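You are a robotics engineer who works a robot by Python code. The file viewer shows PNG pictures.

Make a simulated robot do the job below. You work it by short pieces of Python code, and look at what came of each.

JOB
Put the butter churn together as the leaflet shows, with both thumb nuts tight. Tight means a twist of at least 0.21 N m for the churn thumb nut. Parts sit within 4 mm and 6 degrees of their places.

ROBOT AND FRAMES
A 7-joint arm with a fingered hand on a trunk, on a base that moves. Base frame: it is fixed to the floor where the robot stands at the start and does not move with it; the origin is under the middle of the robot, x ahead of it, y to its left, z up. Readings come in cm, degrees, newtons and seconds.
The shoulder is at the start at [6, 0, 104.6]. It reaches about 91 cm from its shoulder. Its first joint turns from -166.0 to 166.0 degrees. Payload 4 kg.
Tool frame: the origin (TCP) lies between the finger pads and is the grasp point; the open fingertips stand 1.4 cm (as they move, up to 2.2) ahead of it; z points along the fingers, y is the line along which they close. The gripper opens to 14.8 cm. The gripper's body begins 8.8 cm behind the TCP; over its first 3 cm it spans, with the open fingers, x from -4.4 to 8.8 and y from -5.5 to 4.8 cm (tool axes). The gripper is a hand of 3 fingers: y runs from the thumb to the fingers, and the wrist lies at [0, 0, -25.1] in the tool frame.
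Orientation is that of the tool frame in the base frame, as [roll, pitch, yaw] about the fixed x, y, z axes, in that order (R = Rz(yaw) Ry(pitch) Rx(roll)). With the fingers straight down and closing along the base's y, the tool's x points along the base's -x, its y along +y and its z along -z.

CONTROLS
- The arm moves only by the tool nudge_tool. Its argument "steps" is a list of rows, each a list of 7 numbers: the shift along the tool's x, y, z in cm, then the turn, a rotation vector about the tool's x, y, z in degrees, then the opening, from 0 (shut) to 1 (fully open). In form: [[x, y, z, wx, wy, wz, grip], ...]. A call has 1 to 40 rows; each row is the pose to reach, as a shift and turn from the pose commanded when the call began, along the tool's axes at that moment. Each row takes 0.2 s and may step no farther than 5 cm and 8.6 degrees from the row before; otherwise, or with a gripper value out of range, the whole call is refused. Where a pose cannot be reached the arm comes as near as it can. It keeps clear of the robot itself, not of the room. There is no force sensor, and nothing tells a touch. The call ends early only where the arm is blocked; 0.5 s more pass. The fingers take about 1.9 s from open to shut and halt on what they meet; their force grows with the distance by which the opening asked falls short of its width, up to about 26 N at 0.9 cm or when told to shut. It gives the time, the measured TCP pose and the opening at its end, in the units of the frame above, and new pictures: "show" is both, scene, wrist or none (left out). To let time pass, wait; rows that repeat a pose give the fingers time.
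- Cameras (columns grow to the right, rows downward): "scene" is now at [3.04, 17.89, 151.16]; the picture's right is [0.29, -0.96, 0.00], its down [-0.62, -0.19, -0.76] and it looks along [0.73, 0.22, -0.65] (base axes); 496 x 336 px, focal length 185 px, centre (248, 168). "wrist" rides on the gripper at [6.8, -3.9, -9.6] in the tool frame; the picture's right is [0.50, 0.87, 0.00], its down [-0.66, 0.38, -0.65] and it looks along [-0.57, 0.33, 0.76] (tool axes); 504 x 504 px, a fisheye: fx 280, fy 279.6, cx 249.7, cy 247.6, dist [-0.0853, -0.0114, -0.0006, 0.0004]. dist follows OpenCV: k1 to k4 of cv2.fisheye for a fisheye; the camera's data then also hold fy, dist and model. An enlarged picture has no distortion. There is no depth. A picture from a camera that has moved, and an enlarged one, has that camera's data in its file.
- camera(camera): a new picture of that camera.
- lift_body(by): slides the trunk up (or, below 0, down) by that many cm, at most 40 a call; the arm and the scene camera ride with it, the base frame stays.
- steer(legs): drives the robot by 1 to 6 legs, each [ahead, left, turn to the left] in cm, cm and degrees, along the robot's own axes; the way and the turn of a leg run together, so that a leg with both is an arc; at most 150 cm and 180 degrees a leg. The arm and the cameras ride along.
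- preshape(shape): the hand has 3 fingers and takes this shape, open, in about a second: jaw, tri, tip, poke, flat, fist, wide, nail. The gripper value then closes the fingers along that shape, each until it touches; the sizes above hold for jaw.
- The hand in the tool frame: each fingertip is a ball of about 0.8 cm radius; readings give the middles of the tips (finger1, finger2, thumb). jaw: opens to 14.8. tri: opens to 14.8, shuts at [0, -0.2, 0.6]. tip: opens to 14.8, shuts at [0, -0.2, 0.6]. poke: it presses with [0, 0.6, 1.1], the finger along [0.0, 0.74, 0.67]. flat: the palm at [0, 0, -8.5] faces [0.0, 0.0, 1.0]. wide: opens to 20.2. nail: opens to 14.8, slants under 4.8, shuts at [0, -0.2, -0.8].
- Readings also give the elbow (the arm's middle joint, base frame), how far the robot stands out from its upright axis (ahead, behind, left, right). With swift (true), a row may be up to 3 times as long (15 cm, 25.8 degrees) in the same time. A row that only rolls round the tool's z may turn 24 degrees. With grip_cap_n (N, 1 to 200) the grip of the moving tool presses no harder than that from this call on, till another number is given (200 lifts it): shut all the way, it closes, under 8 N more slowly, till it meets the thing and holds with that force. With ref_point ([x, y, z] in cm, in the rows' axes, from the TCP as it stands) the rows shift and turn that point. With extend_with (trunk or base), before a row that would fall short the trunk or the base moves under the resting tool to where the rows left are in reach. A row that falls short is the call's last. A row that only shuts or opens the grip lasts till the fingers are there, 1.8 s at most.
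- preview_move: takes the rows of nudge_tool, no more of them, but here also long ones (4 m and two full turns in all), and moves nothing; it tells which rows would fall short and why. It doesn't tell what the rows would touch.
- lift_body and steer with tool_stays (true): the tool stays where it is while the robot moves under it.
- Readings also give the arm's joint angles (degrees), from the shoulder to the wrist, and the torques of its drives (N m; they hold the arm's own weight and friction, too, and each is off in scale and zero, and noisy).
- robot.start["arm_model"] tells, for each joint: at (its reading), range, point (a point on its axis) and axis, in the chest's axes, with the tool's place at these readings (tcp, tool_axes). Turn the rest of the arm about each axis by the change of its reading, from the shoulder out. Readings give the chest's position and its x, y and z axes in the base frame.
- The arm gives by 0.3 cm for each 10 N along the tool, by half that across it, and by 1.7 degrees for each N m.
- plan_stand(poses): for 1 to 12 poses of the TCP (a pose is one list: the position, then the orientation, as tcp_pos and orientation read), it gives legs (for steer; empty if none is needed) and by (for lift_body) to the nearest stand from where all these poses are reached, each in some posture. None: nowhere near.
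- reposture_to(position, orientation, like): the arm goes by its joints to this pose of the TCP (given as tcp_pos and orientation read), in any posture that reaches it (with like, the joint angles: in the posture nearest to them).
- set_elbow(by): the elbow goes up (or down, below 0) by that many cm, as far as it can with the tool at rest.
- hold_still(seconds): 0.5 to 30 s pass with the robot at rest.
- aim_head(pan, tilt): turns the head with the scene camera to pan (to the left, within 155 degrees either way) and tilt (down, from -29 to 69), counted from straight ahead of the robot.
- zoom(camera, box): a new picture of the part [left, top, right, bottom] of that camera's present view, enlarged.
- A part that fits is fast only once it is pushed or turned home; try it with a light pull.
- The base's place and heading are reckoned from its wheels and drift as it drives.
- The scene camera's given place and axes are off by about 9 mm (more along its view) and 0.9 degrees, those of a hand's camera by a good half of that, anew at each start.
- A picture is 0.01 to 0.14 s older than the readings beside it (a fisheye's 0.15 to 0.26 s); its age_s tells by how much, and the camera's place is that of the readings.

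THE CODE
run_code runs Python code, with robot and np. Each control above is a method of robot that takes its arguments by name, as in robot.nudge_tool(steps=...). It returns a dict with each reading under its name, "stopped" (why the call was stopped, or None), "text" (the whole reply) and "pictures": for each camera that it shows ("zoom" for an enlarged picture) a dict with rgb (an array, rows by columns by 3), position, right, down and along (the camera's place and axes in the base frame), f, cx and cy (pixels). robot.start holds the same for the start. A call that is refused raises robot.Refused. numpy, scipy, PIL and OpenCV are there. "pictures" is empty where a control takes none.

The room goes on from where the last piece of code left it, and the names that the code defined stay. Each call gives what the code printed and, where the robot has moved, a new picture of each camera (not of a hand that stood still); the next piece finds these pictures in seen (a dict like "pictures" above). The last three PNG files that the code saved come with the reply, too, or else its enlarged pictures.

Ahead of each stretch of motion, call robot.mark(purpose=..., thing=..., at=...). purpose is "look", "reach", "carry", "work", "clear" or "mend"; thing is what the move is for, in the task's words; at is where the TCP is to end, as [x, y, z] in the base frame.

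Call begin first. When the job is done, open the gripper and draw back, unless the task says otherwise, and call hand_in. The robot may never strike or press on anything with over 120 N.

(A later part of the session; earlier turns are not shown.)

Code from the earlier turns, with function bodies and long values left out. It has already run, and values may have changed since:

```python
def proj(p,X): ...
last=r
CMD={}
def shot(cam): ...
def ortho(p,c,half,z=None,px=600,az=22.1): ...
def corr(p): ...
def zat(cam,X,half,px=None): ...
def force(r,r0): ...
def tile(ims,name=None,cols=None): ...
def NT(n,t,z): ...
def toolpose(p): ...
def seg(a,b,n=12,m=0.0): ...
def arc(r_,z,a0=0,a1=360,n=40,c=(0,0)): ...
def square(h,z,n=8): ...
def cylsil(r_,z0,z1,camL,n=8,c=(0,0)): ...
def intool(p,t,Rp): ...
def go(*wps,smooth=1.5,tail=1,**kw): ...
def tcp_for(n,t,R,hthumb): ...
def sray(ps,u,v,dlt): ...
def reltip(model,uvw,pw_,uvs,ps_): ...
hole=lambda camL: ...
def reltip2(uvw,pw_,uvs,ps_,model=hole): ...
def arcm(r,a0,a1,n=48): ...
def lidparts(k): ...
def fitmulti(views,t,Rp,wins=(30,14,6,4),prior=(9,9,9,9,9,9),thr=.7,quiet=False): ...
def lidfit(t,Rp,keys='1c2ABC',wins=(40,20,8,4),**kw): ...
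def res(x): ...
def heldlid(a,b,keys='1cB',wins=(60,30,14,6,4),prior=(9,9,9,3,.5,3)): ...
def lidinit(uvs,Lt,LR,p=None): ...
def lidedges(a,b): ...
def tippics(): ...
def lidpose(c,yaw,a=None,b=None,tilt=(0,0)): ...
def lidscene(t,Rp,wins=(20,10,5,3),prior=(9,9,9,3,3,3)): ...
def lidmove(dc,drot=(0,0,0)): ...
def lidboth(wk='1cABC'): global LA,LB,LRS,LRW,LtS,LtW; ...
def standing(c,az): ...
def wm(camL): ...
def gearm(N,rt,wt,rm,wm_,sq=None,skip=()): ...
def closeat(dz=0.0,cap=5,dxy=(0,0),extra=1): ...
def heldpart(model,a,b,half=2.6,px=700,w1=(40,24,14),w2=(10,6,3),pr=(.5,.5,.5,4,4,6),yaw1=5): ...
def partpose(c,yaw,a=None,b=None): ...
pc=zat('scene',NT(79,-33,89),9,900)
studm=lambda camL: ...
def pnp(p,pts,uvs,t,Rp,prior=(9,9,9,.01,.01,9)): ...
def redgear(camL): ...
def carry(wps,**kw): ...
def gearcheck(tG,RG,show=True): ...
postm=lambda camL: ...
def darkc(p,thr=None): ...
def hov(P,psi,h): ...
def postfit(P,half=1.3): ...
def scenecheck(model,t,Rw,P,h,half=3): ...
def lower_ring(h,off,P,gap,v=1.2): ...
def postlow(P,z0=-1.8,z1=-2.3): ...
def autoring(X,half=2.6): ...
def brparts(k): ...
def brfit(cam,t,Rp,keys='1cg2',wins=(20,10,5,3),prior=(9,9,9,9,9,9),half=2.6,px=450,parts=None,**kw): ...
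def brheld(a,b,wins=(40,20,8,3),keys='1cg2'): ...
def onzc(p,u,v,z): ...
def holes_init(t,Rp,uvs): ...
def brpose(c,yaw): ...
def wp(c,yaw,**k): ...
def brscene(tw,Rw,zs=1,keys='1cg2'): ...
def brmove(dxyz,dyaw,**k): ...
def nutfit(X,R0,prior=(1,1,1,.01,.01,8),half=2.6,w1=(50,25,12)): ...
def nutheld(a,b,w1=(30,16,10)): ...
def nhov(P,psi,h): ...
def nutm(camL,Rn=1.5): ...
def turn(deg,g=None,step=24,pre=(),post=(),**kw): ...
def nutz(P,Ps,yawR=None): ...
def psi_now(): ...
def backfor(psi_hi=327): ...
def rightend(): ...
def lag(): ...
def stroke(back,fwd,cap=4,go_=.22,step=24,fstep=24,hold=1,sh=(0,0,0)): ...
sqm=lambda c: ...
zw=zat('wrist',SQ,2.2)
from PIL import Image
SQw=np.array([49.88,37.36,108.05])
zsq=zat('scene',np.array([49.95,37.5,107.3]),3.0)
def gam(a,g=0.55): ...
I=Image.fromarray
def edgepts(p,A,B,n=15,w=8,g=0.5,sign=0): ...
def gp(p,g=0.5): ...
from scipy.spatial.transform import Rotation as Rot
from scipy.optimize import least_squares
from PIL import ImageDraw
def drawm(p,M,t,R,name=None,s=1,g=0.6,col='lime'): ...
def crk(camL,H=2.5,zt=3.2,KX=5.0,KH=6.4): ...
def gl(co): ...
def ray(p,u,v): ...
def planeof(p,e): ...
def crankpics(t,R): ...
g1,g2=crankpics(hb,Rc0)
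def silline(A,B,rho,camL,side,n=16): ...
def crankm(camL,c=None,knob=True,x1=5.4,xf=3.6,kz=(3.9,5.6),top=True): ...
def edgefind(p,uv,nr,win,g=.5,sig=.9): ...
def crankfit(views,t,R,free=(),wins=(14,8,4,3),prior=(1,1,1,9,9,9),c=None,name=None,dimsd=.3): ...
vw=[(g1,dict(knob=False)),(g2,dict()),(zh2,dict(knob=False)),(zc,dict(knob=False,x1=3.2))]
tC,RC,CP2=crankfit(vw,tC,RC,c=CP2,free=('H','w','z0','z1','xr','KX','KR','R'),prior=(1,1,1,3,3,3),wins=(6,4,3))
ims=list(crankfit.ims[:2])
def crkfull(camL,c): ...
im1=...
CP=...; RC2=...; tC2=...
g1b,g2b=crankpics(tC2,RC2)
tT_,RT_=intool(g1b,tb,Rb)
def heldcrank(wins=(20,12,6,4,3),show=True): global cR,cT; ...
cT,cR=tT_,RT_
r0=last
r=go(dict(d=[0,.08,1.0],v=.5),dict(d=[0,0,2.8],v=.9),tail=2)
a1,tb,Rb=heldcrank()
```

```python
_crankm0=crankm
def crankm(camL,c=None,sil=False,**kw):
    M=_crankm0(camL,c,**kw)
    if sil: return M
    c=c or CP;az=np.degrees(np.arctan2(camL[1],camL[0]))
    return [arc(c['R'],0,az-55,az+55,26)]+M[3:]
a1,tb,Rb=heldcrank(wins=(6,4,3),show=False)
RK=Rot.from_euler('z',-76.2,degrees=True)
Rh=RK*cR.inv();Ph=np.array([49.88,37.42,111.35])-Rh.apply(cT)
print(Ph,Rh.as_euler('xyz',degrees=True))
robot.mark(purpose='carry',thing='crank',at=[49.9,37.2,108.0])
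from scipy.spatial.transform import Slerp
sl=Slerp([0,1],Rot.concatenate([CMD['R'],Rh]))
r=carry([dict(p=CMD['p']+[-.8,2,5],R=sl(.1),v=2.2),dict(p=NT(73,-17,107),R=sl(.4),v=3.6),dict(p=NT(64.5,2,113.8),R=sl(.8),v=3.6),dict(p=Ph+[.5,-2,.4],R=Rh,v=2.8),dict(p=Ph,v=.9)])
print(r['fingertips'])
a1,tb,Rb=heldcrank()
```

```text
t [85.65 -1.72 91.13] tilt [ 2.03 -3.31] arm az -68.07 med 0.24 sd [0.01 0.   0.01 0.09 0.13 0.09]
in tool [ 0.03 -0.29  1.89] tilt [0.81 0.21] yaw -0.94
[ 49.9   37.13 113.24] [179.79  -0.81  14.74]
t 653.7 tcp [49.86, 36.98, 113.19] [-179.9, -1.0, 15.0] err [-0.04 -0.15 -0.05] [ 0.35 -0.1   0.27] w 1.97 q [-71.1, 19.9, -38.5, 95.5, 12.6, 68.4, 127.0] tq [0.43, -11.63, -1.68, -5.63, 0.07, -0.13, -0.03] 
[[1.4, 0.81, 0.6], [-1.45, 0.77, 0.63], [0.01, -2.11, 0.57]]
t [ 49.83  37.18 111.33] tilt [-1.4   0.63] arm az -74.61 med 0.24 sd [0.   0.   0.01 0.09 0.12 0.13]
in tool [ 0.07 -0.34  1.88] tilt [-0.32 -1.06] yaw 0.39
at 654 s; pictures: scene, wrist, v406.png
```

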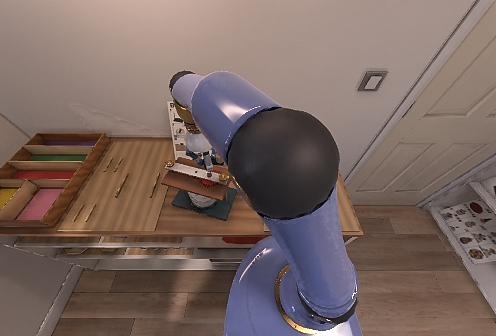

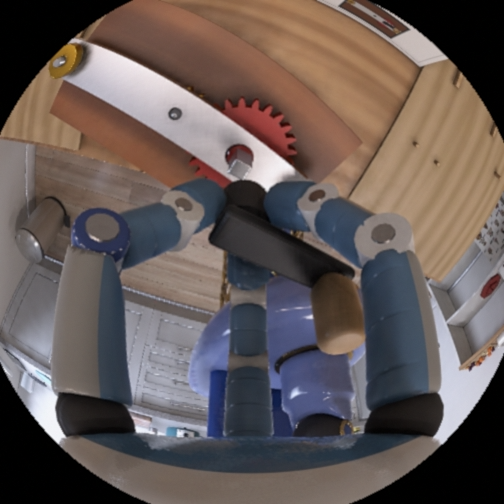

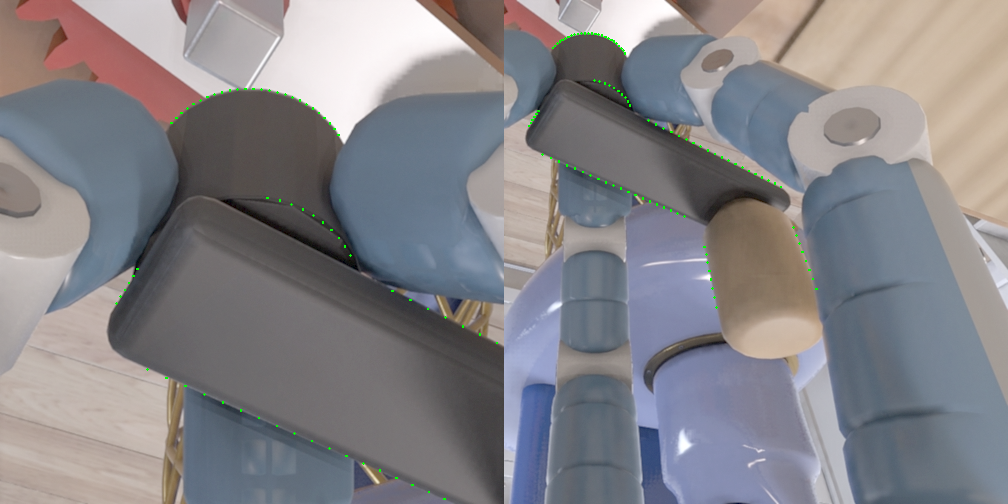

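```python
zq1=zat('wrist',SQw+[0,0,-.3],1.7)
o=ortho(zq1,SQw,1.2,z=108.05,px=720,az=13.8)
I(gam(np.array(o),.9)).save('o1.png')
zs1=zat('scene',np.array([50.3,35.8,111.0]),6.5)
zs2=zat('scene',np.array([49.95,37.5,109.3]),3.2)
tile([I(gam(zs1['rgb'],.6)).resize((992,672),Image.BICUBIC),I(gam(zs2['rgb'],.6)).resize((992,672),Image.BICUBIC)],cols=1)
print(corr(zq1)['position'])
```

```text
[ 54.77  41.96 122.99]
at 654 s; pictures: o1.png, v407.png
```

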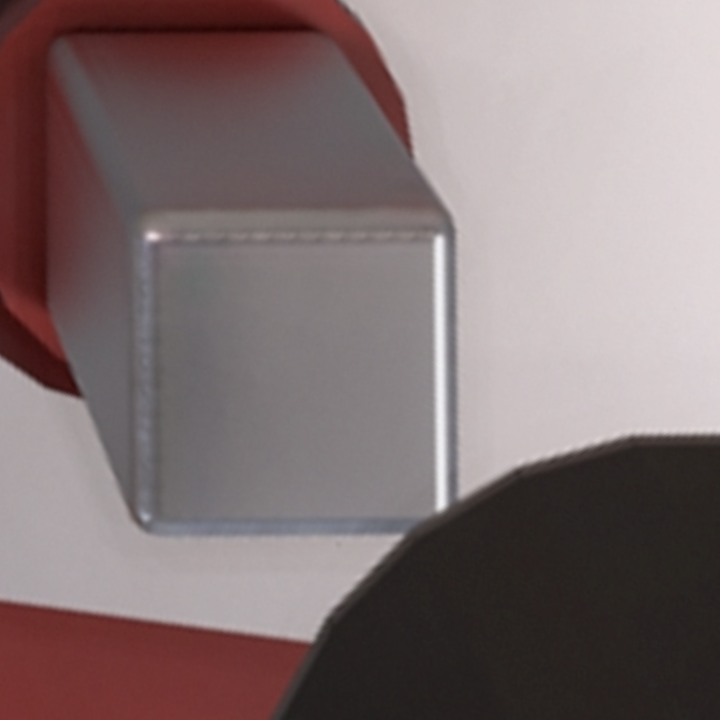

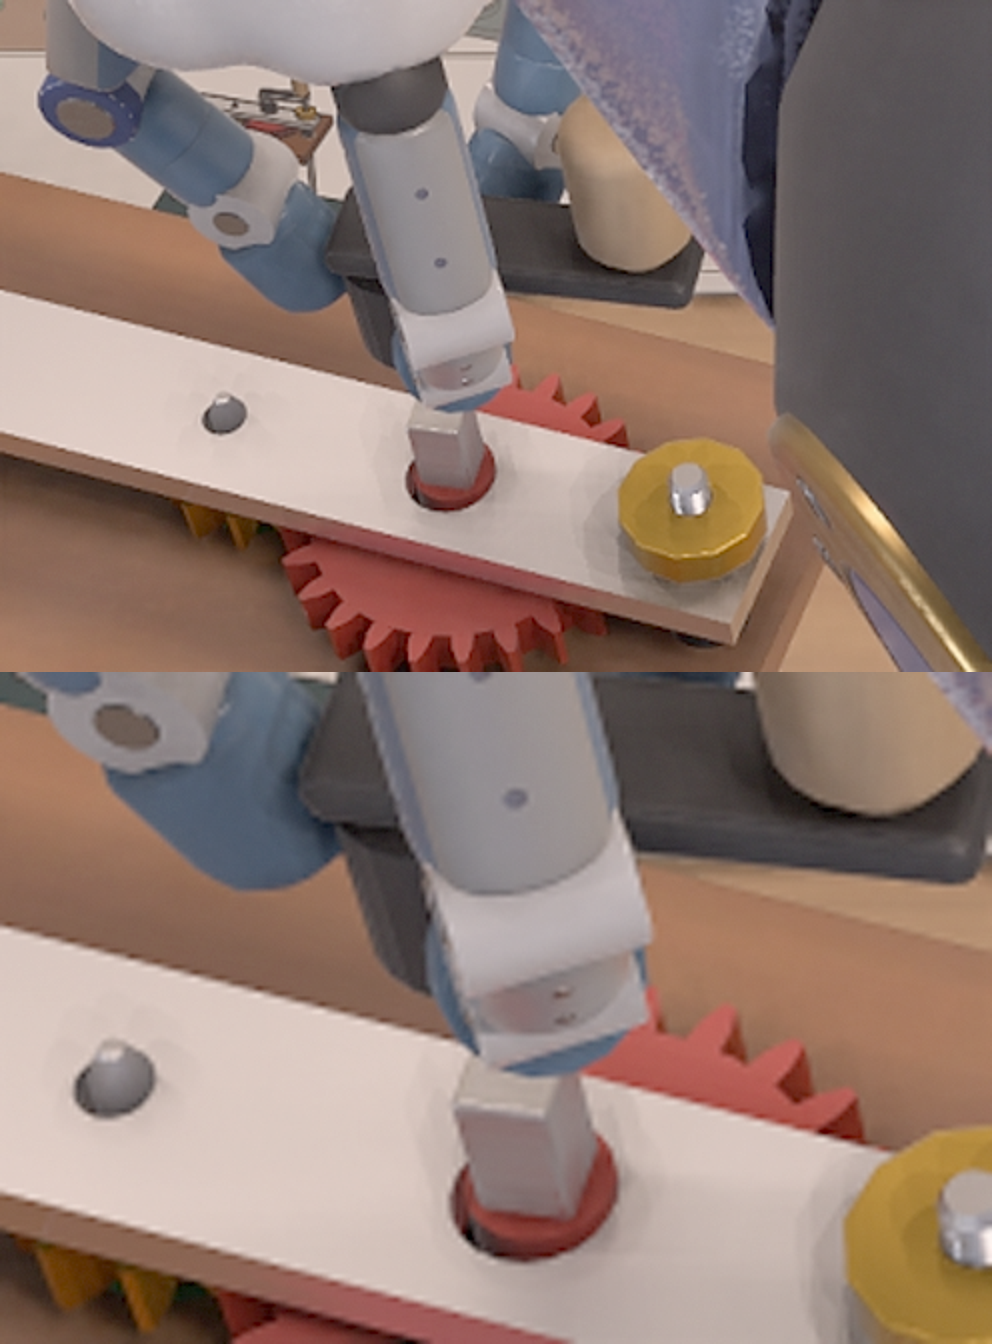

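```python
def gfit(views,t,R,wins=(14,8,4,3),prior=(1,1,1,9,9,9),g=.5,quiet=False):
    # views: (picture, model(camL), shift of that camera's frame)
    x=np.zeros(6);qs=[corr(v[0]) for v in views]
    def pose(x): return t+x[:3],Rot.from_rotvec(np.radians(x[3:6]))*R
    def pts(x,q,m,sh):
        tt,RR=pose(x);tt=tt+sh;M=m(RR.inv().apply(np.array(q['position'])-tt))
        X=np.concatenate([k[0] for k in M]);T=np.concatenate([k[1] for k in M])
        return proj(q,RR.apply(X)+tt),proj(q,RR.apply(X+.01*T)+tt)
    for win in wins:
        obs=[]
        for (p,m,sh),q in zip(views,qs):
            u0,u1=pts(x,q,m,sh);tn=(u1-u0)/np.linalg.norm(u1-u0,axis=1)[:,None];nr=np.c_[-tn[:,1],tn[:,0]]
            E,ok=edgefind(p,u0,nr,win,g);obs.append((E,nr,ok))
        def rs(x): return np.concatenate([((pts(x,q,m,sh)[0]-E)*nr).sum(1)[ok] for (p,m,sh),q,(E,nr,ok) in zip(views,qs,obs)]+[x/np.array(prior)*3])
        sol=least_squares(rs,x,loss='soft_l1',f_scale=max(.5,win/6));x=sol.x
    tt,RR=pose(x);ax_=RR.apply([0,0,1]);dx=RR.apply([1,0,0])
    if not quiet: print('t',tt.round(3),'tilt',np.degrees(ax_[:2]).round(2),'az',np.degrees(np.arctan2(dx[1],dx[0])).round(2),'med',np.median(np.abs(sol.fun)).round(2))
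    gfit.ims=[]
    for (p,m,sh),q in zip(views,qs):
        im=I(gam(p['rgb'],.65));dr=ImageDraw.Draw(im)
        for u,v in pts(x,q,m,sh)[0]: dr.ellipse([u-.8,v-.8,u+.8,v+.8],fill='lime')
        gfit.ims.append(im)
    return tt,RR
def sqmod(camL,h=.54,ro=.06,top=True,z=(-1.5,-.15)):
    sx,sy=np.sign(camL[0]),np.sign(camL[1]);e=h-ro
    M=[silline([sx*e,-sy*e,z[0]],[sx*e,-sy*e,z[1]],ro,camL,[sx,-sy,0],12),silline([-sx*e,sy*e,z[0]],[-sx*e,sy*e,z[1]],ro,camL,[-sx,sy,0],12)]
    if top: M+=[silline([-sx*e,-.4,-ro],[-sx*e,.4,-ro],ro,camL,[-sx,0,1],12),silline([-.4,-sy*e,-ro],[.4,-sy*e,-ro],ro,camL,[0,-sy,1],12)]
    return M
Rq=Rot.from_euler('z',13.8,degrees=True);Z3=np.zeros(3);FX=(1,1,1e-4,1e-3,1e-3,5)
tqw,Rqw=gfit([(zq1,sqmod,Z3)],np.array([49.79,37.56,108.05]),Rq,prior=FX,wins=(8,5,3));ims=list(gfit.ims)
tq0,Rq0=gfit([(zw,sqmod,Z3)],np.array([49.88,37.36,108.05]),Rq,prior=FX,wins=(8,5,3));ims+=gfit.ims
tqs,Rqs=gfit([(zsq,sqmod,Z3)],np.array([49.95,37.53,108.05]),Rq,prior=(1,1,1e-4,1e-3,1e-3,.01),wins=(8,5,3));ims+=gfit.ims
tqs2,_=gfit([(zs2,lambda c:sqmod(c,top=False),Z3)],tqs,Rq,prior=(.1,.1,1e-4,1e-3,1e-3,.01),wins=(5,3));ims+=gfit.ims
tile(ims,cols=2)
```

```text
t [ 49.77  37.56 108.05] tilt [-0.  0.] az 14.15 med 0.77
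t [ 49.88  37.33 108.05] tilt [ 0. -0.] az 9.79 med 0.71
t [ 49.99  37.65 108.05] tilt [0. 0.] az 13.8 med 0.3
t [ 49.99  37.65 108.05] tilt [ 0. -0.] az 13.8 med 0.25
at 654 s; pictures: v408.png
```

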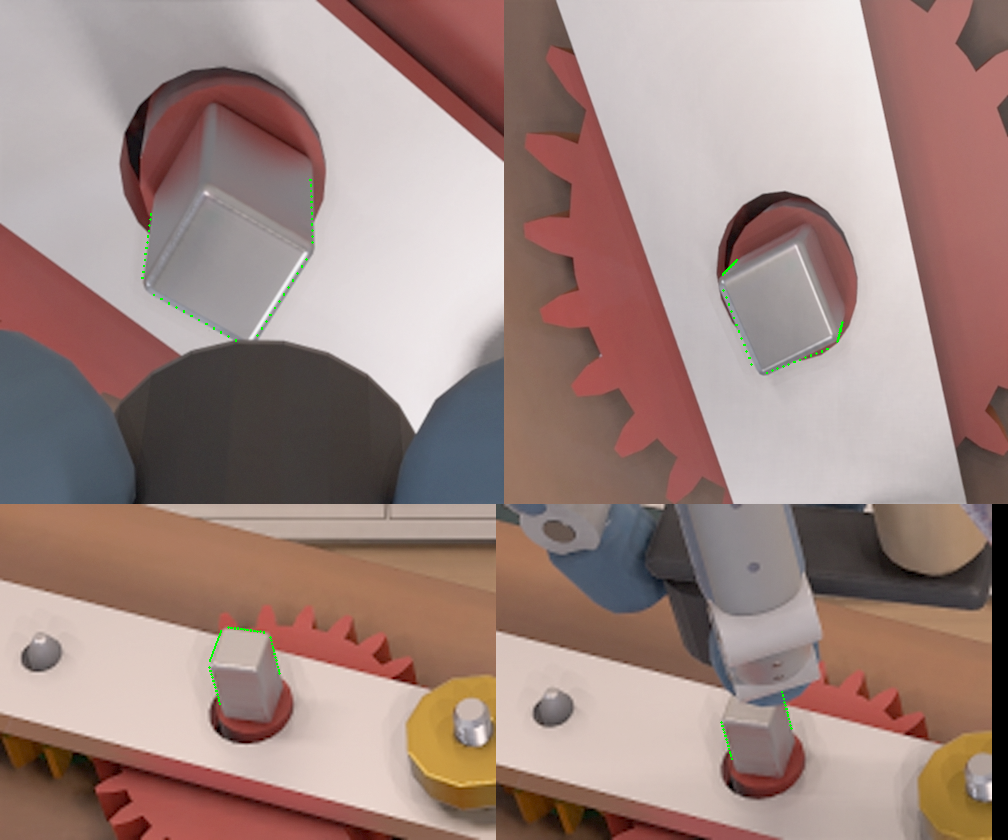

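```python
def crs(camL,c=None,part='all'):
    c=c or CP;ro=c['rho'];w=c['w']
    hs=cylsil(c['R'],0.2,1.5,camL);ks=cylsil(c['KR'],3.5,5.2,camL,c=(c['KX'],0))
    left=lambda L:min(L,key=lambda m:m[0][:,0].mean())
    M=[left(hs),left(ks),
       silline([2.0,-w+ro,c['z0']+ro],[5.2,-w+ro,c['z0']+ro],ro,camL,[0,-1,-1],20),
       silline([2.2,w-ro,c['z1']-ro],[3.2,w-ro,c['z1']-ro],ro,camL,[0,1,1],8),
       silline([c['xr']+ro,-.6,c['z1']-ro],[c['xr']+ro,.6,c['z1']-ro],ro,camL,[-1,0,1],8)]
    return M
tp,Rp=toolpose(a1);a1,a2=crankpics(tb,Rb)
zs3=zat('scene',tb+Rb.apply([2.3,0,2.5]),4.2)
DS=tqs-tqw
t1,R1=gfit([(a1,lambda c:crankm(c,knob=False),Z3),(a2,crankm,Z3)],tb,Rb,wins=(5,3))
t2,R2=gfit([(zs3,crs,DS)],tb,Rb,wins=(8,5,3),prior=(1,1,1e-4,.01,.01,.01));ims=list(gfit.ims)
t3,R3=gfit([(a1,lambda c:crankm(c,knob=False),Z3),(a2,crankm,Z3),(zs3,crs,DS),(zs3,crs,DS)],tb,Rb,wins=(8,5,3))
tile(gfit.ims[:3]+ims,cols=2)
```

```text
t [ 49.83  37.18 111.33] tilt [-1.38  0.63] az -74.65 med 0.25
t [ 49.59  37.17 111.33] tilt [-1.4   0.63] az -74.61 med 0.31
t [ 49.77  37.19 111.25] tilt [-0.96 -0.38] az -75.41 med 0.74
at 654 s; pictures: v409.png
```

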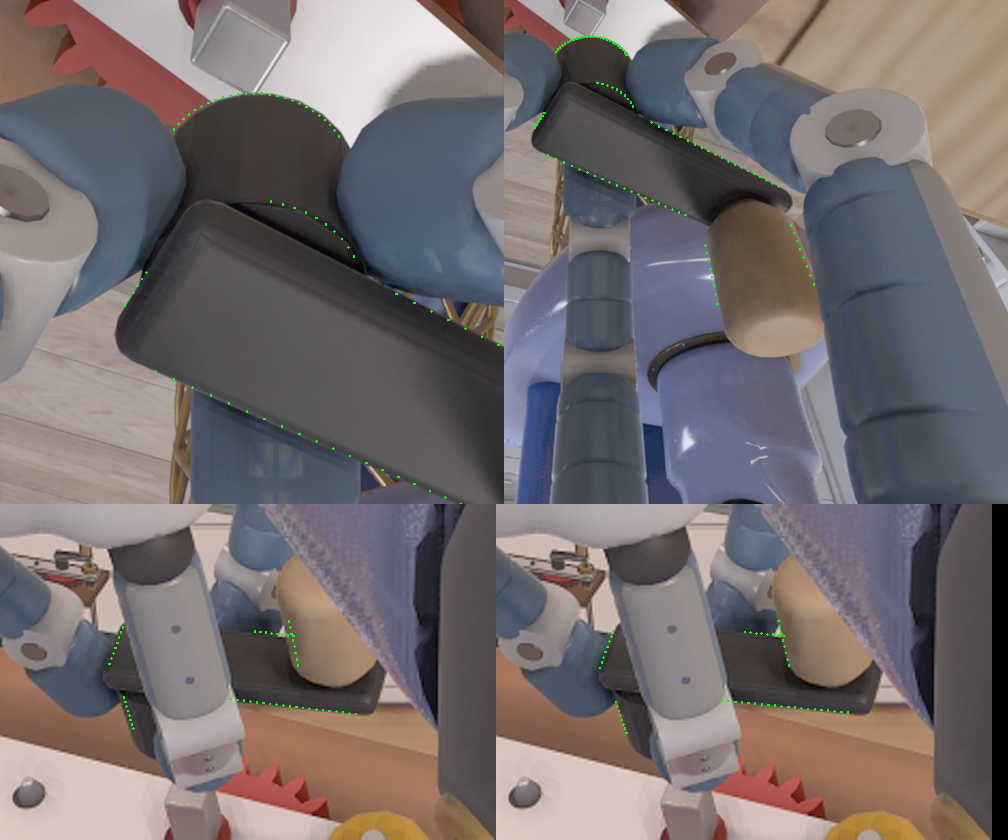

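```python
q_=corr(a2);pl=[]
im=I(gam(a2['rgb'],.6)).crop((200,130,340,270)).resize((840,840),Image.BICUBIC);dr=ImageDraw.Draw(im)
camL=Rb.inv().apply(np.array(q_['position'])-tb)
for xf,col in ((5.7,'lime'),(5.9,'red'),(6.1,'cyan')):
    P_,_=silline([xf-.2,-.4,CP['z1']-.2],[xf-.2,.8,CP['z1']-.2],.2,camL,[1,0,1],10)
    for u,v in (proj(q_,Rb.apply(P_)+tb)-[200,130]+.5)*6: dr.ellipse([u-2,v-2,u+2,v+2],fill=col)
im.save('o1.png')
q_=corr(zs3);im=I(gam(zs3['rgb'],.6)).resize((496*2,336*2),Image.BICUBIC);dr=ImageDraw.Draw(im)
for tt,cc in ((t1,'lime'),(t2,'red')):
    camL=Rb.inv().apply(np.array(q_['position'])-tt-DS)
    M=crs(camL)+[silline([5.7,-.6,CP['z0']+.2],[5.7,.6,CP['z0']+.2],.2,camL,[1,0,-.5],10)]+cylsil(CP['KR'],3.4,4.2,camL,c=(CP['KX'],0))
    for P_,_ in M:
        for u,v in (proj(q_,Rb.apply(P_)+tt+DS)+.5)*2: dr.ellipse([u-1,v-1,u+1,v+1],fill=cc)
im.save('o2.png')
```

```text
at 654 s; pictures: o1.png, o2.png
```

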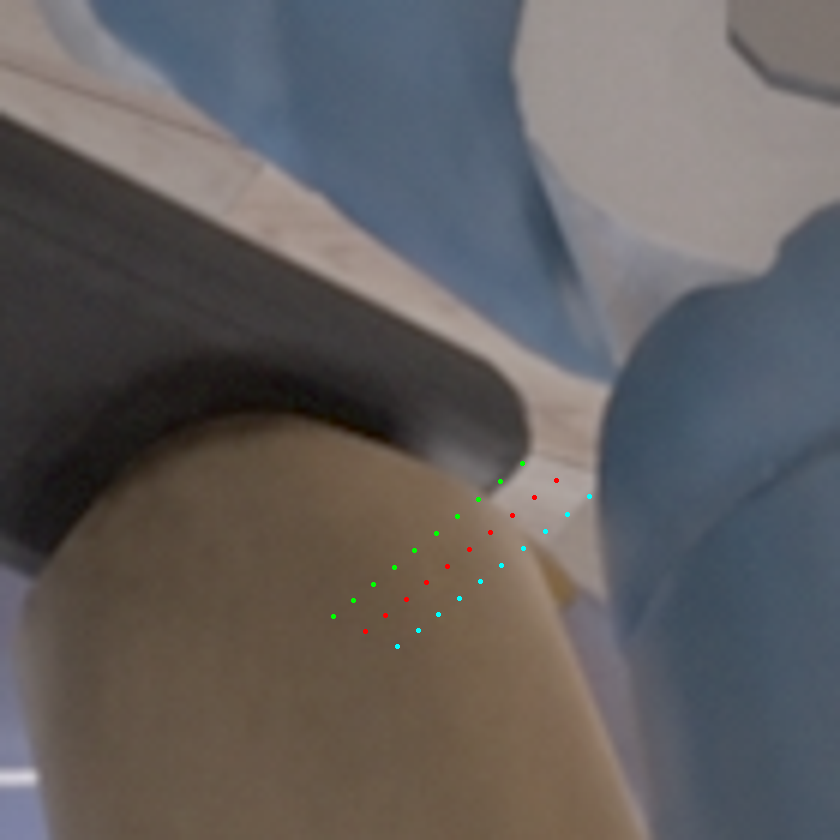

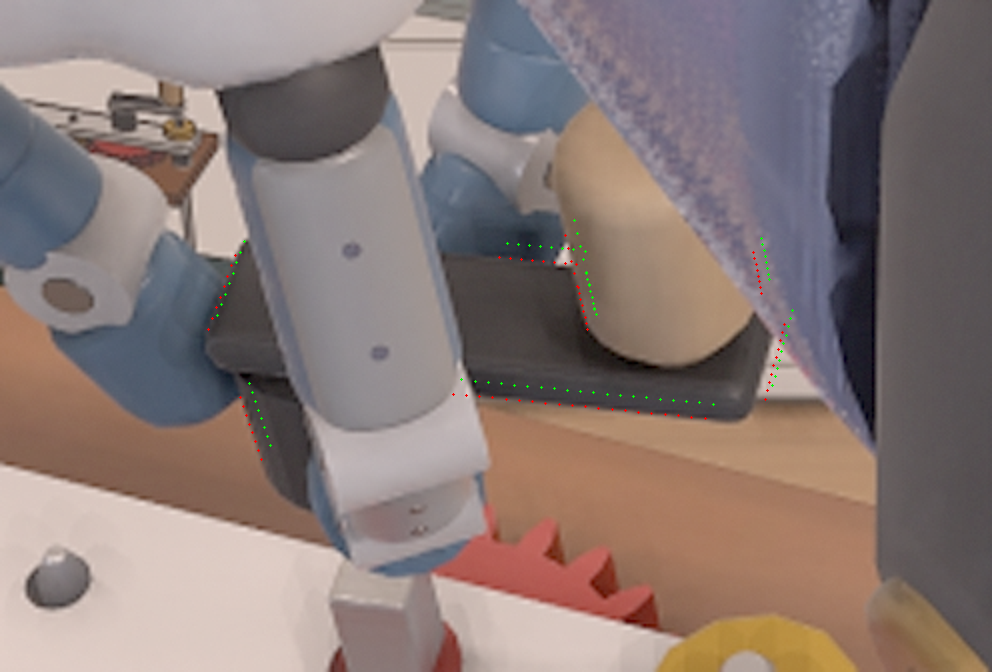

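```python
zw1=zat('wrist',np.array([49.8,37.4,110.6]),2.9)
fx0=(1,1,1e-4,1e-3,1e-3,1e-3)
for p_ in (zw1,a1):
    ta,_=gfit([(p_,sqmod,Z3)],tqw,Rq,prior=fx0,wins=(6,3));i1=gfit.ims[0]
    tb_,_=gfit([(p_,lambda c:crankm(c,knob=False)[:1],Z3)],tb,Rb,prior=fx0,wins=(6,3));print('  diff',(tb_-ta).round(3))
ims=[i1,gfit.ims[0]]
zs4=zat('scene',np.array([50.2,36.2,111.2]),5.0)
for p_ in (zs1,zs3,zs4):
    ta,_=gfit([(p_,lambda c:sqmod(c,top=False,z=(-1.5,-.5) if p_ is not zs3 else (-1.0,-.3)),Z3)],tqs,Rq,prior=(.2,.2,1e-4,1e-3,1e-3,1e-3),wins=(5,3));i1=gfit.ims[0]
    tb_,_=gfit([(p_,crs,Z3)],t2+DS,Rb,prior=fx0,wins=(5,3));print('  diff',(tb_-ta).round(3))
tile(ims+[i1,gfit.ims[0]],cols=2)
print(np.array(corr(zs4)['position']), zs4['position'], corr(zw1)['position'], zw1['position'])
```

```text
t [ 49.77  37.57 108.05] tilt [-0.  0.] az 13.8 med 0.57
t [ 49.83  37.18 111.33] tilt [-1.4   0.63] az -74.61 med 0.21
  diff [ 0.06 -0.38  3.28]
t [ 49.77  37.57 108.05] tilt [-0.  0.] az 13.8 med 0.59
t [ 49.83  37.18 111.33] tilt [-1.4   0.63] az -74.61 med 0.17
  diff [ 0.06 -0.38  3.28]
t [ 49.99  37.65 108.05] tilt [ 0. -0.] az 13.8 med 0.11
t [ 49.82  37.26 111.33] tilt [-1.4   0.63] az -74.61 med 0.24
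  diff [-0.17 -0.38  3.28]
t [ 49.99  37.65 108.05] tilt [ 0. -0.] az 13.8 med 0.15
t [ 49.81  37.26 111.33] tilt [-1.4   0.63] az -74.61 med 0.3
  diff [-0.18 -0.39  3.28]
t [ 49.99  37.66 108.05] tilt [ 0. -0.] az 13.8 med 0.24
t [ 49.81  37.27 111.33] tilt [-1.4   0.63] az -74.61 med 0.28
  diff [-0.18 -0.38  3.28]
[ 19.54  10.18 159.86] [ 20.01   9.83 160.46] [ 54.77  41.96 122.99] [ 55.24  42.33 122.89]
at 654 s; pictures: v410.png
```

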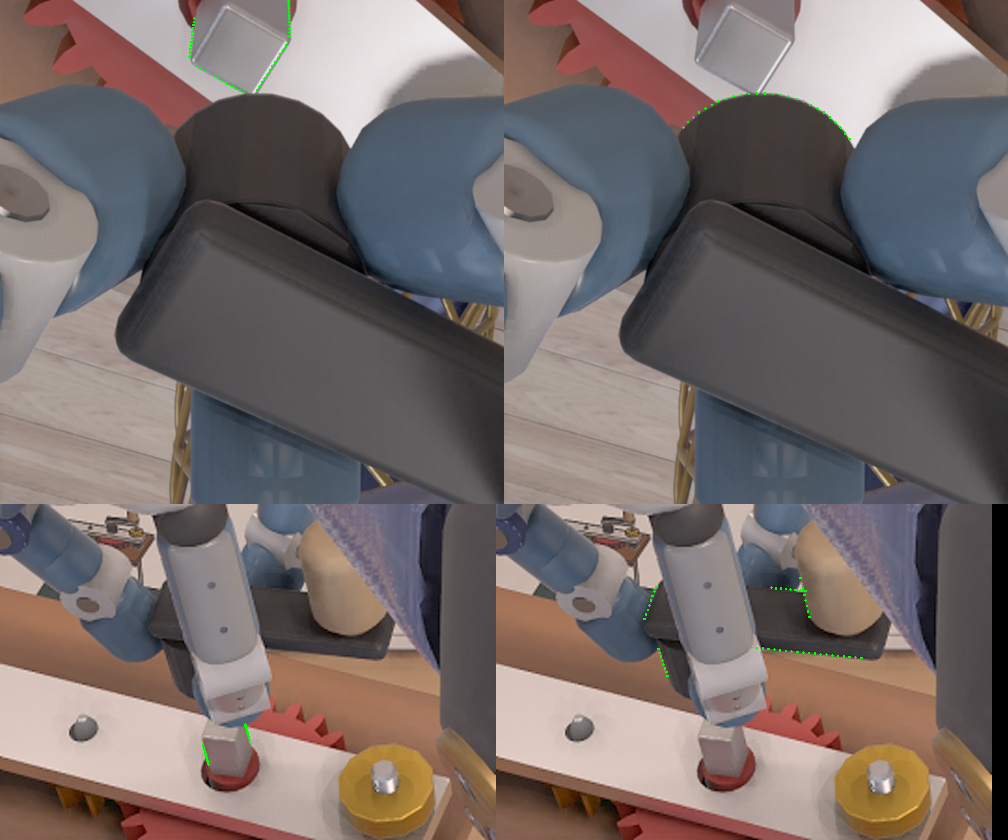

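```python
zs5=zat('scene',np.array([49.9,37.5,109.4]),2.6)
q_=corr(zs5);S=2.6
im=I(gam(zs5['rgb'],.7)).resize((int(496*S),int(336*S)),Image.BICUBIC);dr=ImageDraw.Draw(im)
camq=Rq.inv().apply(np.array(q_['position'])-tqs)
for P_,_ in sqmod(camq,z=(-1.85,-.1))+square(.54,-1.9,6):
    for u,v in (proj(q_,Rq.apply(P_)+tqs)+.5)*S: dr.ellipse([u-1,v-1,u+1,v+1],fill='lime')
for tt,cc in ((t1,'cyan'),(t2,'red')):
    camL=Rb.inv().apply(np.array(q_['position'])-tt-DS)
    for P_,_ in [arc(CP['R'],0,0,360,60)]+cylsil(CP['R'],0,2.2,camL):
        for u,v in (proj(q_,Rb.apply(P_)+tt+DS)+.5)*S: dr.ellipse([u-1,v-1,u+1,v+1],fill=cc)
im.save('o1.png')
q_=corr(zq1);S=2
im=I(gam(zq1['rgb'],.7)).resize((1008,1008),Image.BICUBIC);dr=ImageDraw.Draw(im)
camq=Rq.inv().apply(np.array(q_['position'])-tqw)
for P_,_ in sqmod(camq,z=(-1.85,-.1))+square(.54,-1.9,6)+[arc(.75,-1.9)]:
    for u,v in (proj(q_,Rq.apply(P_)+tqw)+.5)*S: dr.ellipse([u-1,v-1,u+1,v+1],fill='lime')
for P_,_ in [arc(CP['R'],0,0,360,90)]:
    for u,v in (proj(q_,Rb.apply(P_)+tb)+.5)*S: dr.ellipse([u-1,v-1,u+1,v+1],fill='cyan')
im.save('o2.png')
```

```text
at 654 s; pictures: o1.png, o2.png
```

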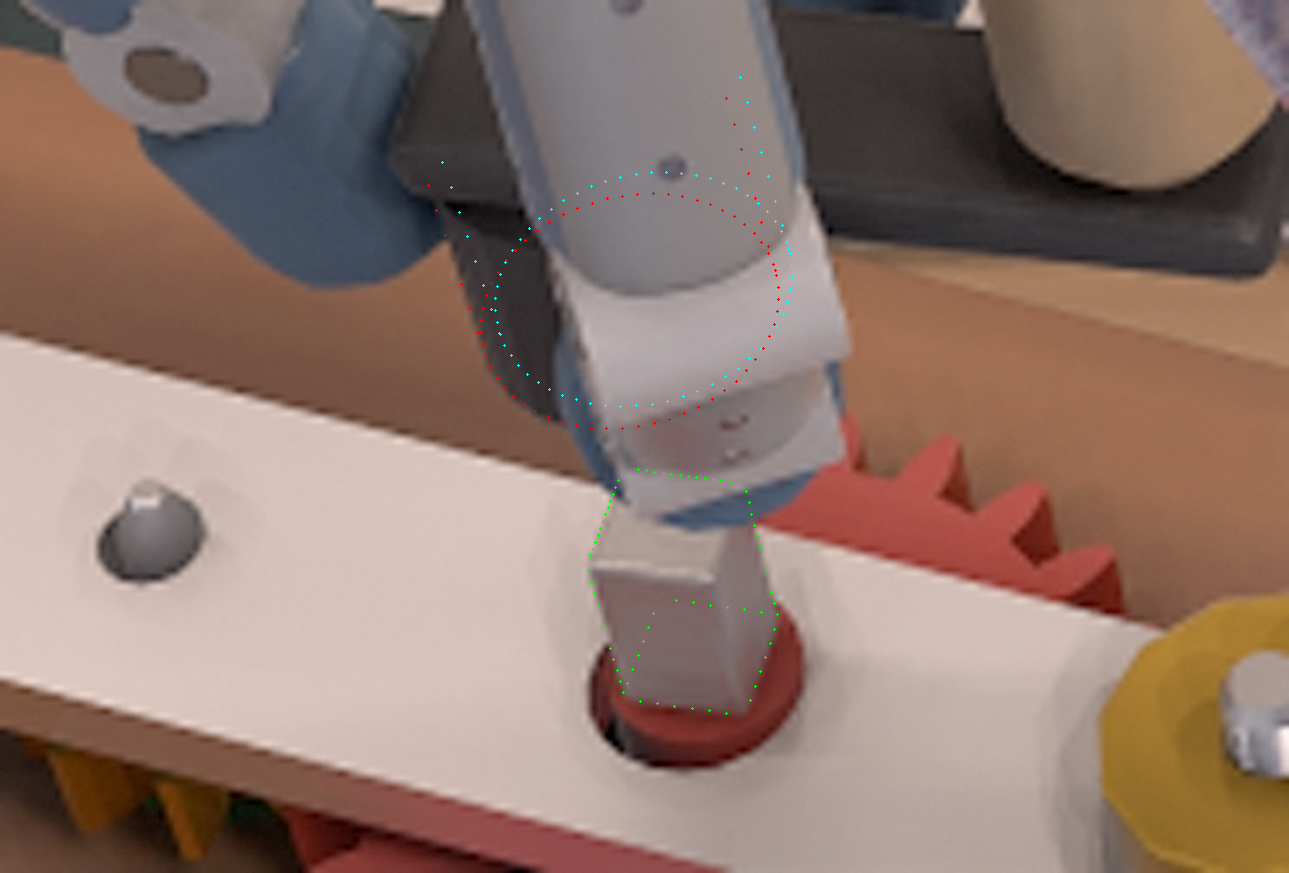

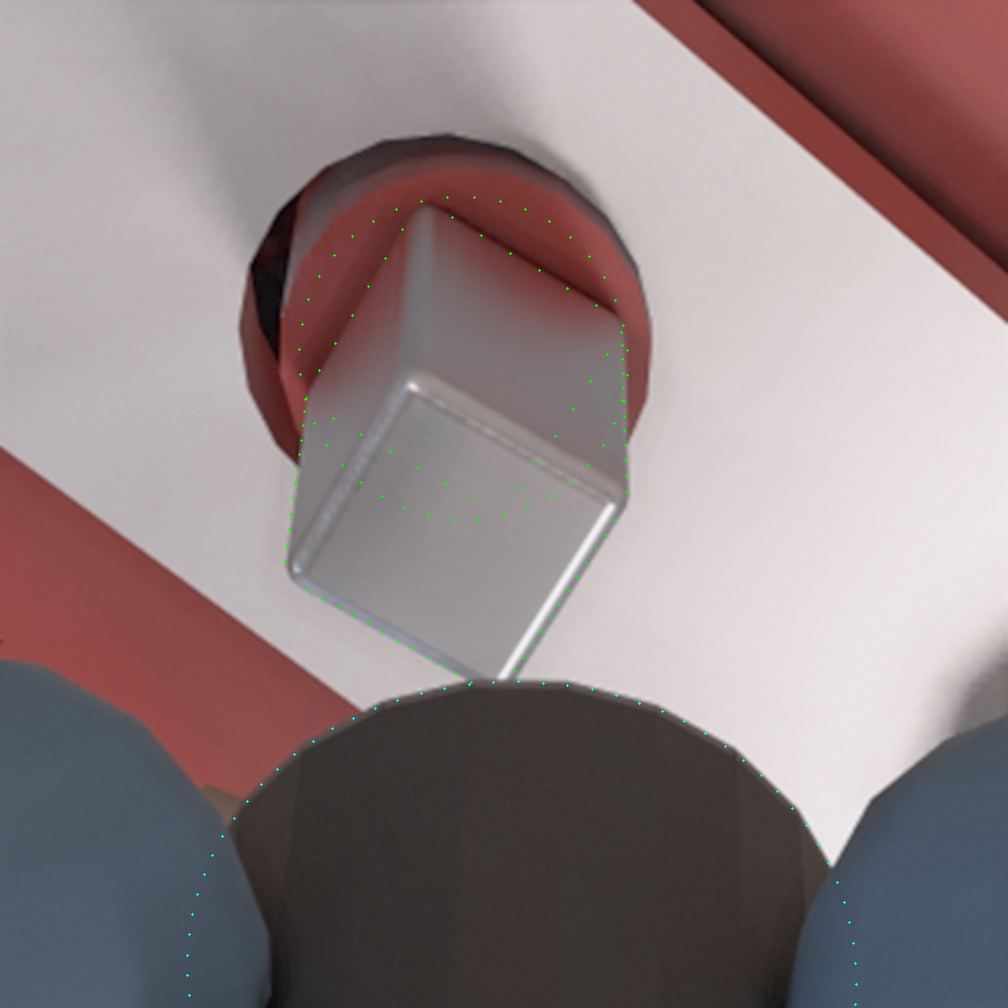

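```python
last=robot.hold_still(seconds=0.5);print(last['tcp_pos'],last['orientation'])
def measure(scene=True,sqtop=True,zs=(-1.5,-.15)):
    global tqw,tqs
    a1,tb,Rb=heldcrank(wins=(8,5,3),show=False)
    zq=zat('wrist',tqw+[0,0,-.5],1.9)
    tqw,Rqw=gfit([(zq,lambda c:sqmod(c,top=sqtop,z=zs),Z3)],tqw,Rq,prior=FX,wins=(24,12,6,3));ims=[crankfit.ims[0],gfit.ims[0]]
    print('wrist hub-square',(tb-tqw).round(3))
    if scene:
        zs4=zat('scene',(tb+tqw)/2+[.4,-1.2,1.5],5.0)
        ta,_=gfit([(zs4,lambda c:sqmod(c,top=False,z=(-1.5,-.5)),Z3)],tqs,Rq,prior=(.2,.2,1e-4,1e-3,1e-3,1e-3),wins=(5,3));ims+=gfit.ims
        tb_,_=gfit([(zs4,crs,Z3)],tb+ta-tqw,Rb,prior=fx0,wins=(9,5,3));ims+=gfit.ims
        print('scene hub-square',(tb_-ta).round(3))
    tile(ims,cols=2)
    return a1,tb,Rb
a1,tb,Rb=measure()
```

```text
[49.88, 36.96, 113.2] [-179.8, -1.0, 15.0]
t [ 49.86  37.17 111.35] tilt [-1.2   0.57] arm az -74.85 med 0.25 sd [0.   0.   0.01 0.09 0.1  0.1 ]
in tool [ 0.07 -0.34  1.86] tilt [-0.13 -1.04] yaw 0.16
t [ 49.82  37.4  108.05] tilt [-0.  0.] az 15.16 med 0.98
wrist hub-square [ 0.04 -0.23  3.3 ]
t [ 49.98  37.65 108.05] tilt [ 0. -0.] az 13.8 med 0.25
t [ 49.83  37.26 111.35] tilt [-1.2   0.57] az -74.85 med 0.32
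scene hub-square [-0.16 -0.39  3.3 ]
at 654 s; pictures: scene, wrist, v411.png
```

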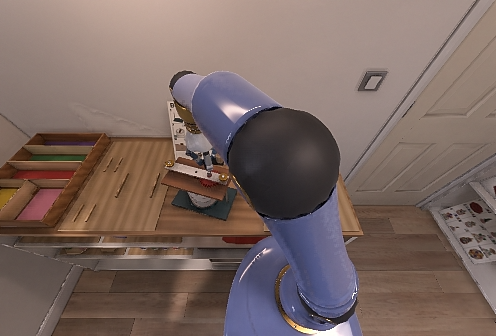

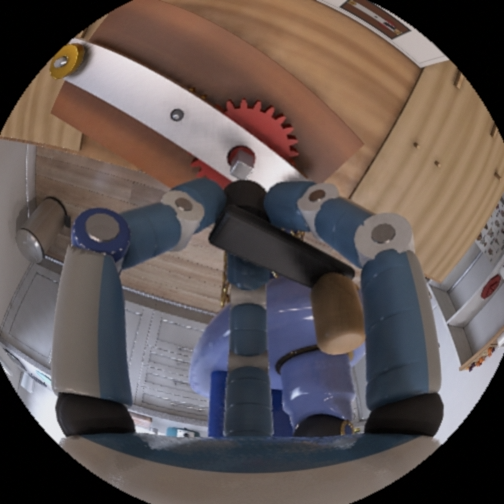

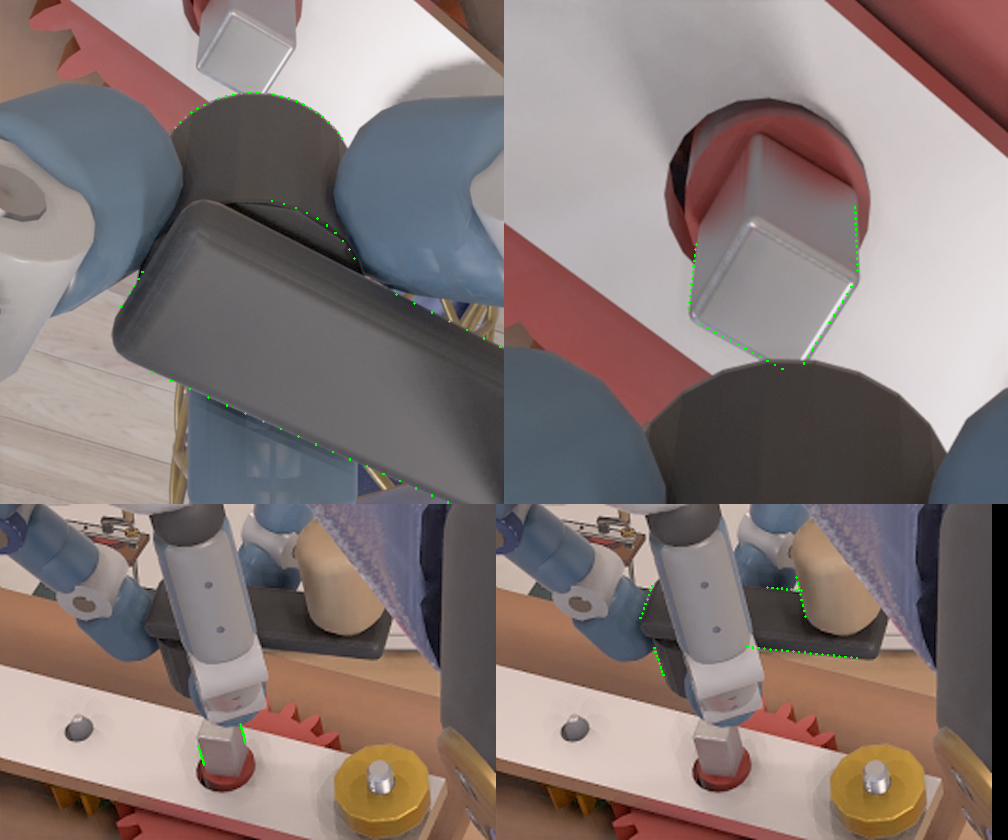

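```python
CPold=dict(CP);CP={k:(v*1.2/1.185 if k!='rho' else v) for k,v in CPold.items()}
def sqmod2(camL): 
    M=sqmod(camL,z=(-1.6,-.15));sx,sy=np.sign(camL[0]),np.sign(camL[1])
    return M[:2]+[seg([sx*.54,-.4,-1.9],[sx*.54,.4,-1.9],10),seg([-.4,sy*.54,-1.9],[.4,sy*.54,-1.9],10)]
zq=zat('wrist',tqw+[0,0,-.5],1.9)
tqw2,Rqw2=gfit([(zq,sqmod2,Z3)],tqw,Rq,prior=FX,wins=(6,3));ims=list(gfit.ims)
o=ortho(zq,tqw2,1.2,z=108.05,px=504,az=13.8);ims.append(I(np.array(o)))
DS=np.array([49.985,37.65,108.05])-tqw2
a1,a2=crankpics(tb,Rb);zs3=zat('scene',tb+Rb.apply([2.3,0,2.5]),4.2)
def crs2(camL):
    return crs(camL)+[silline([5.77-.2,-.6,CP['z0']+.2],[5.77-.2,0,CP['z0']+.2],.2,camL,[1,0,-.5],6),arc(CP['R'],0,-125,-100,6)]
t3,R3=gfit([(a1,lambda c:crankm(c,knob=False),Z3),(a2,crankm,Z3),(zs3,crs2,DS),(zs3,crs2,DS)],tb+[-.07,-.07,-.15],Rb,wins=(8,5,3))
print('hub-square',(t3-tqw2).round(3), intool(a1,t3,R3)[0].round(3))
tile(ims+gfit.ims[:3],cols=2)
```

```text
t [ 49.81  37.38 108.05] tilt [ 0. -0.] az 13.55 med 0.21
t [ 49.78  37.09 111.15] tilt [-1.36  0.53] az -74.82 med 0.38
hub-square [-0.04 -0.3   3.1 ] [-0.03 -0.29  2.07]
at 654 s; pictures: v412.png
```

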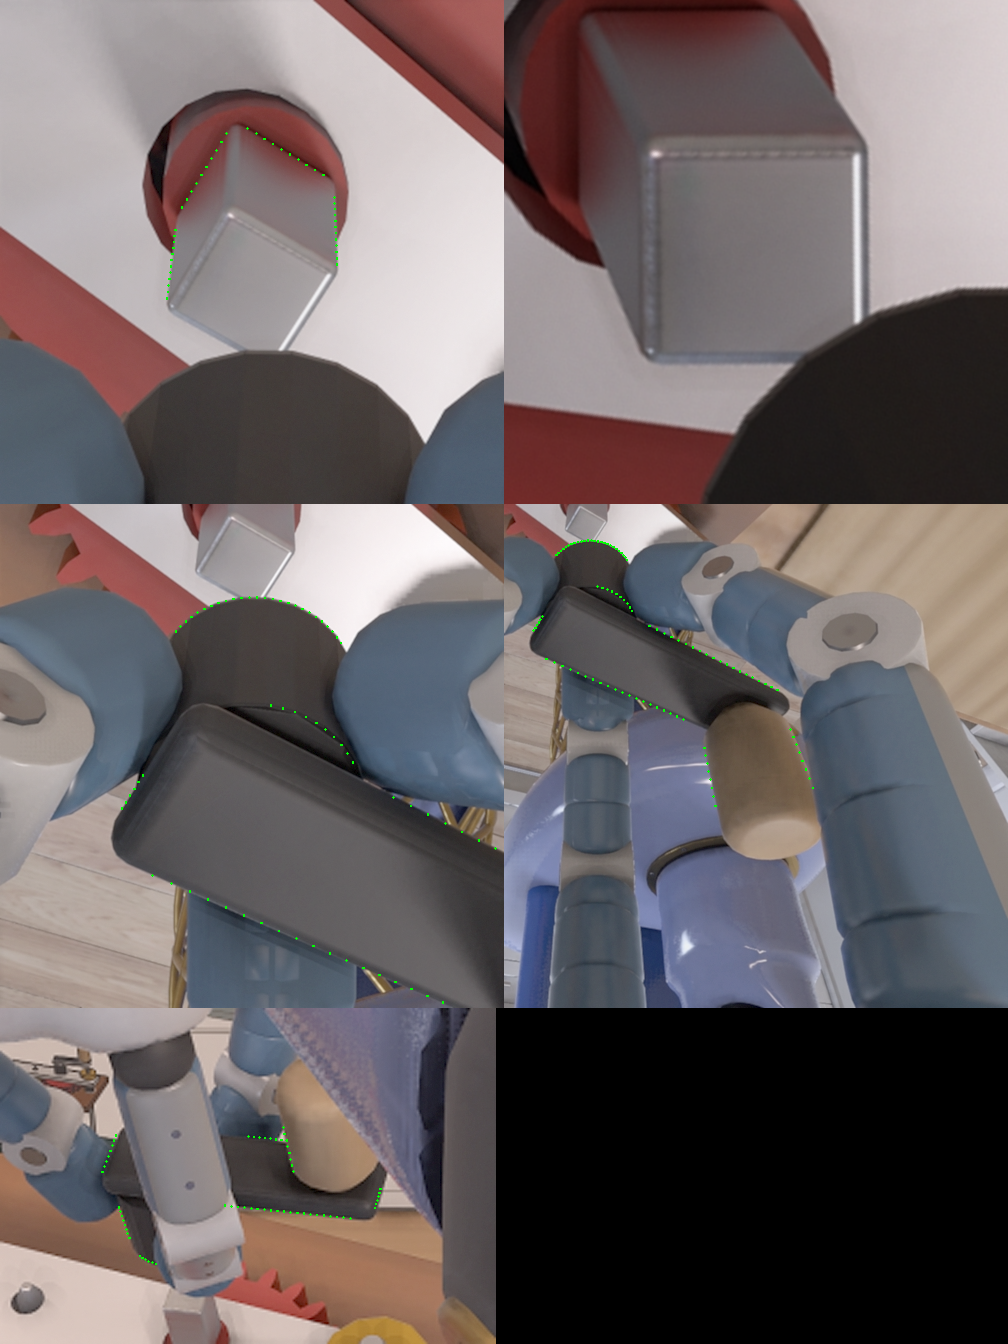

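```python
def crankto(p_,t_,R_,target,Rt_):
    tp,Rp=toolpose(p_);cT_=Rp.inv().apply(t_-tp);dR=Rt_*R_.inv()
    return CMD['p']+(target-(dR*Rp).apply(cT_))-tp, dR*CMD['R']
cT,cR=intool(a1,t3,R3);tqw=tqw2
RK=Rot.from_euler('z',-76.3,degrees=True)
Pn,Rn=crankto(a1,t3,R3,tqw+[0,0,.35],RK)
print(Pn-CMD['p'],Rn.as_euler('xyz',degrees=True))
robot.mark(purpose='carry',thing='crank',at=[49.9,37.3,108.2])
r=go(dict(p=Pn+[0,0,1.2],R=Rn,v=.6),dict(p=Pn,v=.4),tail=3)
def measure2(zs=(-1.7,-1.1)):
    global cT,cR
    p_=shot('wrist');tp,Rp=toolpose(p_);t_=tp+Rp.apply(cT);R_=Rp*cR
    zq=zat('wrist',tqw+[0,0,-1.0],1.9)
    def sm(camL):
        M=sqmod(camL,z=zs,top=False);sx,sy=np.sign(camL[0]),np.sign(camL[1])
        return M+[seg([sx*.54,-.4,-1.9],[sx*.54,.4,-1.9],10),seg([-.4,sy*.54,-1.9],[.4,sy*.54,-1.9],10)]
    tq,Rq_=gfit([(zq,sm,Z3)],tqw,Rq,prior=FX,wins=(16,8,5,3));ims=list(gfit.ims)
    a1,a2=crankpics(t_,R_)
    tw,Rw=gfit([(a1,lambda c:crankm(c,knob=False),Z3),(a2,crankm,Z3)],t_,R_,wins=(8,5,3))
    ds=np.array([49.985,37.65,108.05])-tq
    zs3=zat('scene',t_+R_.apply([2.3,0,2.0]),4.4)
    t3,R3=gfit([(a1,lambda c:crankm(c,knob=False),Z3),(a2,crankm,Z3),(zs3,crs2,ds),(zs3,crs2,ds)],tw,Rw,wins=(8,5,3))
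    print('hub-square wrist',(tw-tq).round(3),'joint',(t3-tq).round(3),'in tool',intool(a1,t3,R3)[0].round(3))
    tile(ims+gfit.ims[:3],cols=2)
    return a1,t3,R3,tq
a1,t3,R3,tq=measure2()
```

```text
[ 0.08  0.27 -2.75] [-179.35    0.37   13.25]
t 656.5 tcp [50.06, 37.37, 110.53] [-179.3, 0.1, 13.4] err [ 0.08 -0.03  0.05] [ 0.11 -0.25  0.15] w 1.96 q [-69.6, 22.2, -37.6, 97.3, 15.4, 65.1, 126.5] tq [0.03, -11.51, -1.82, -5.73, 0.03, -0.03, -0.02] 
t [ 49.85  37.35 108.05] tilt [ 0. -0.] az 13.74 med 0.48
t [ 49.82  37.54 108.59] tilt [-0.19 -0.36] az -77.67 med 0.37
t [ 49.79  37.52 108.52] tilt [-0.25 -0.4 ] az -77.79 med 0.58
hub-square wrist [-0.04  0.2   0.54] joint [-0.07  0.17  0.47] in tool [-0.07 -0.28  2.08]
at 657 s; pictures: scene, wrist, v413.png
```

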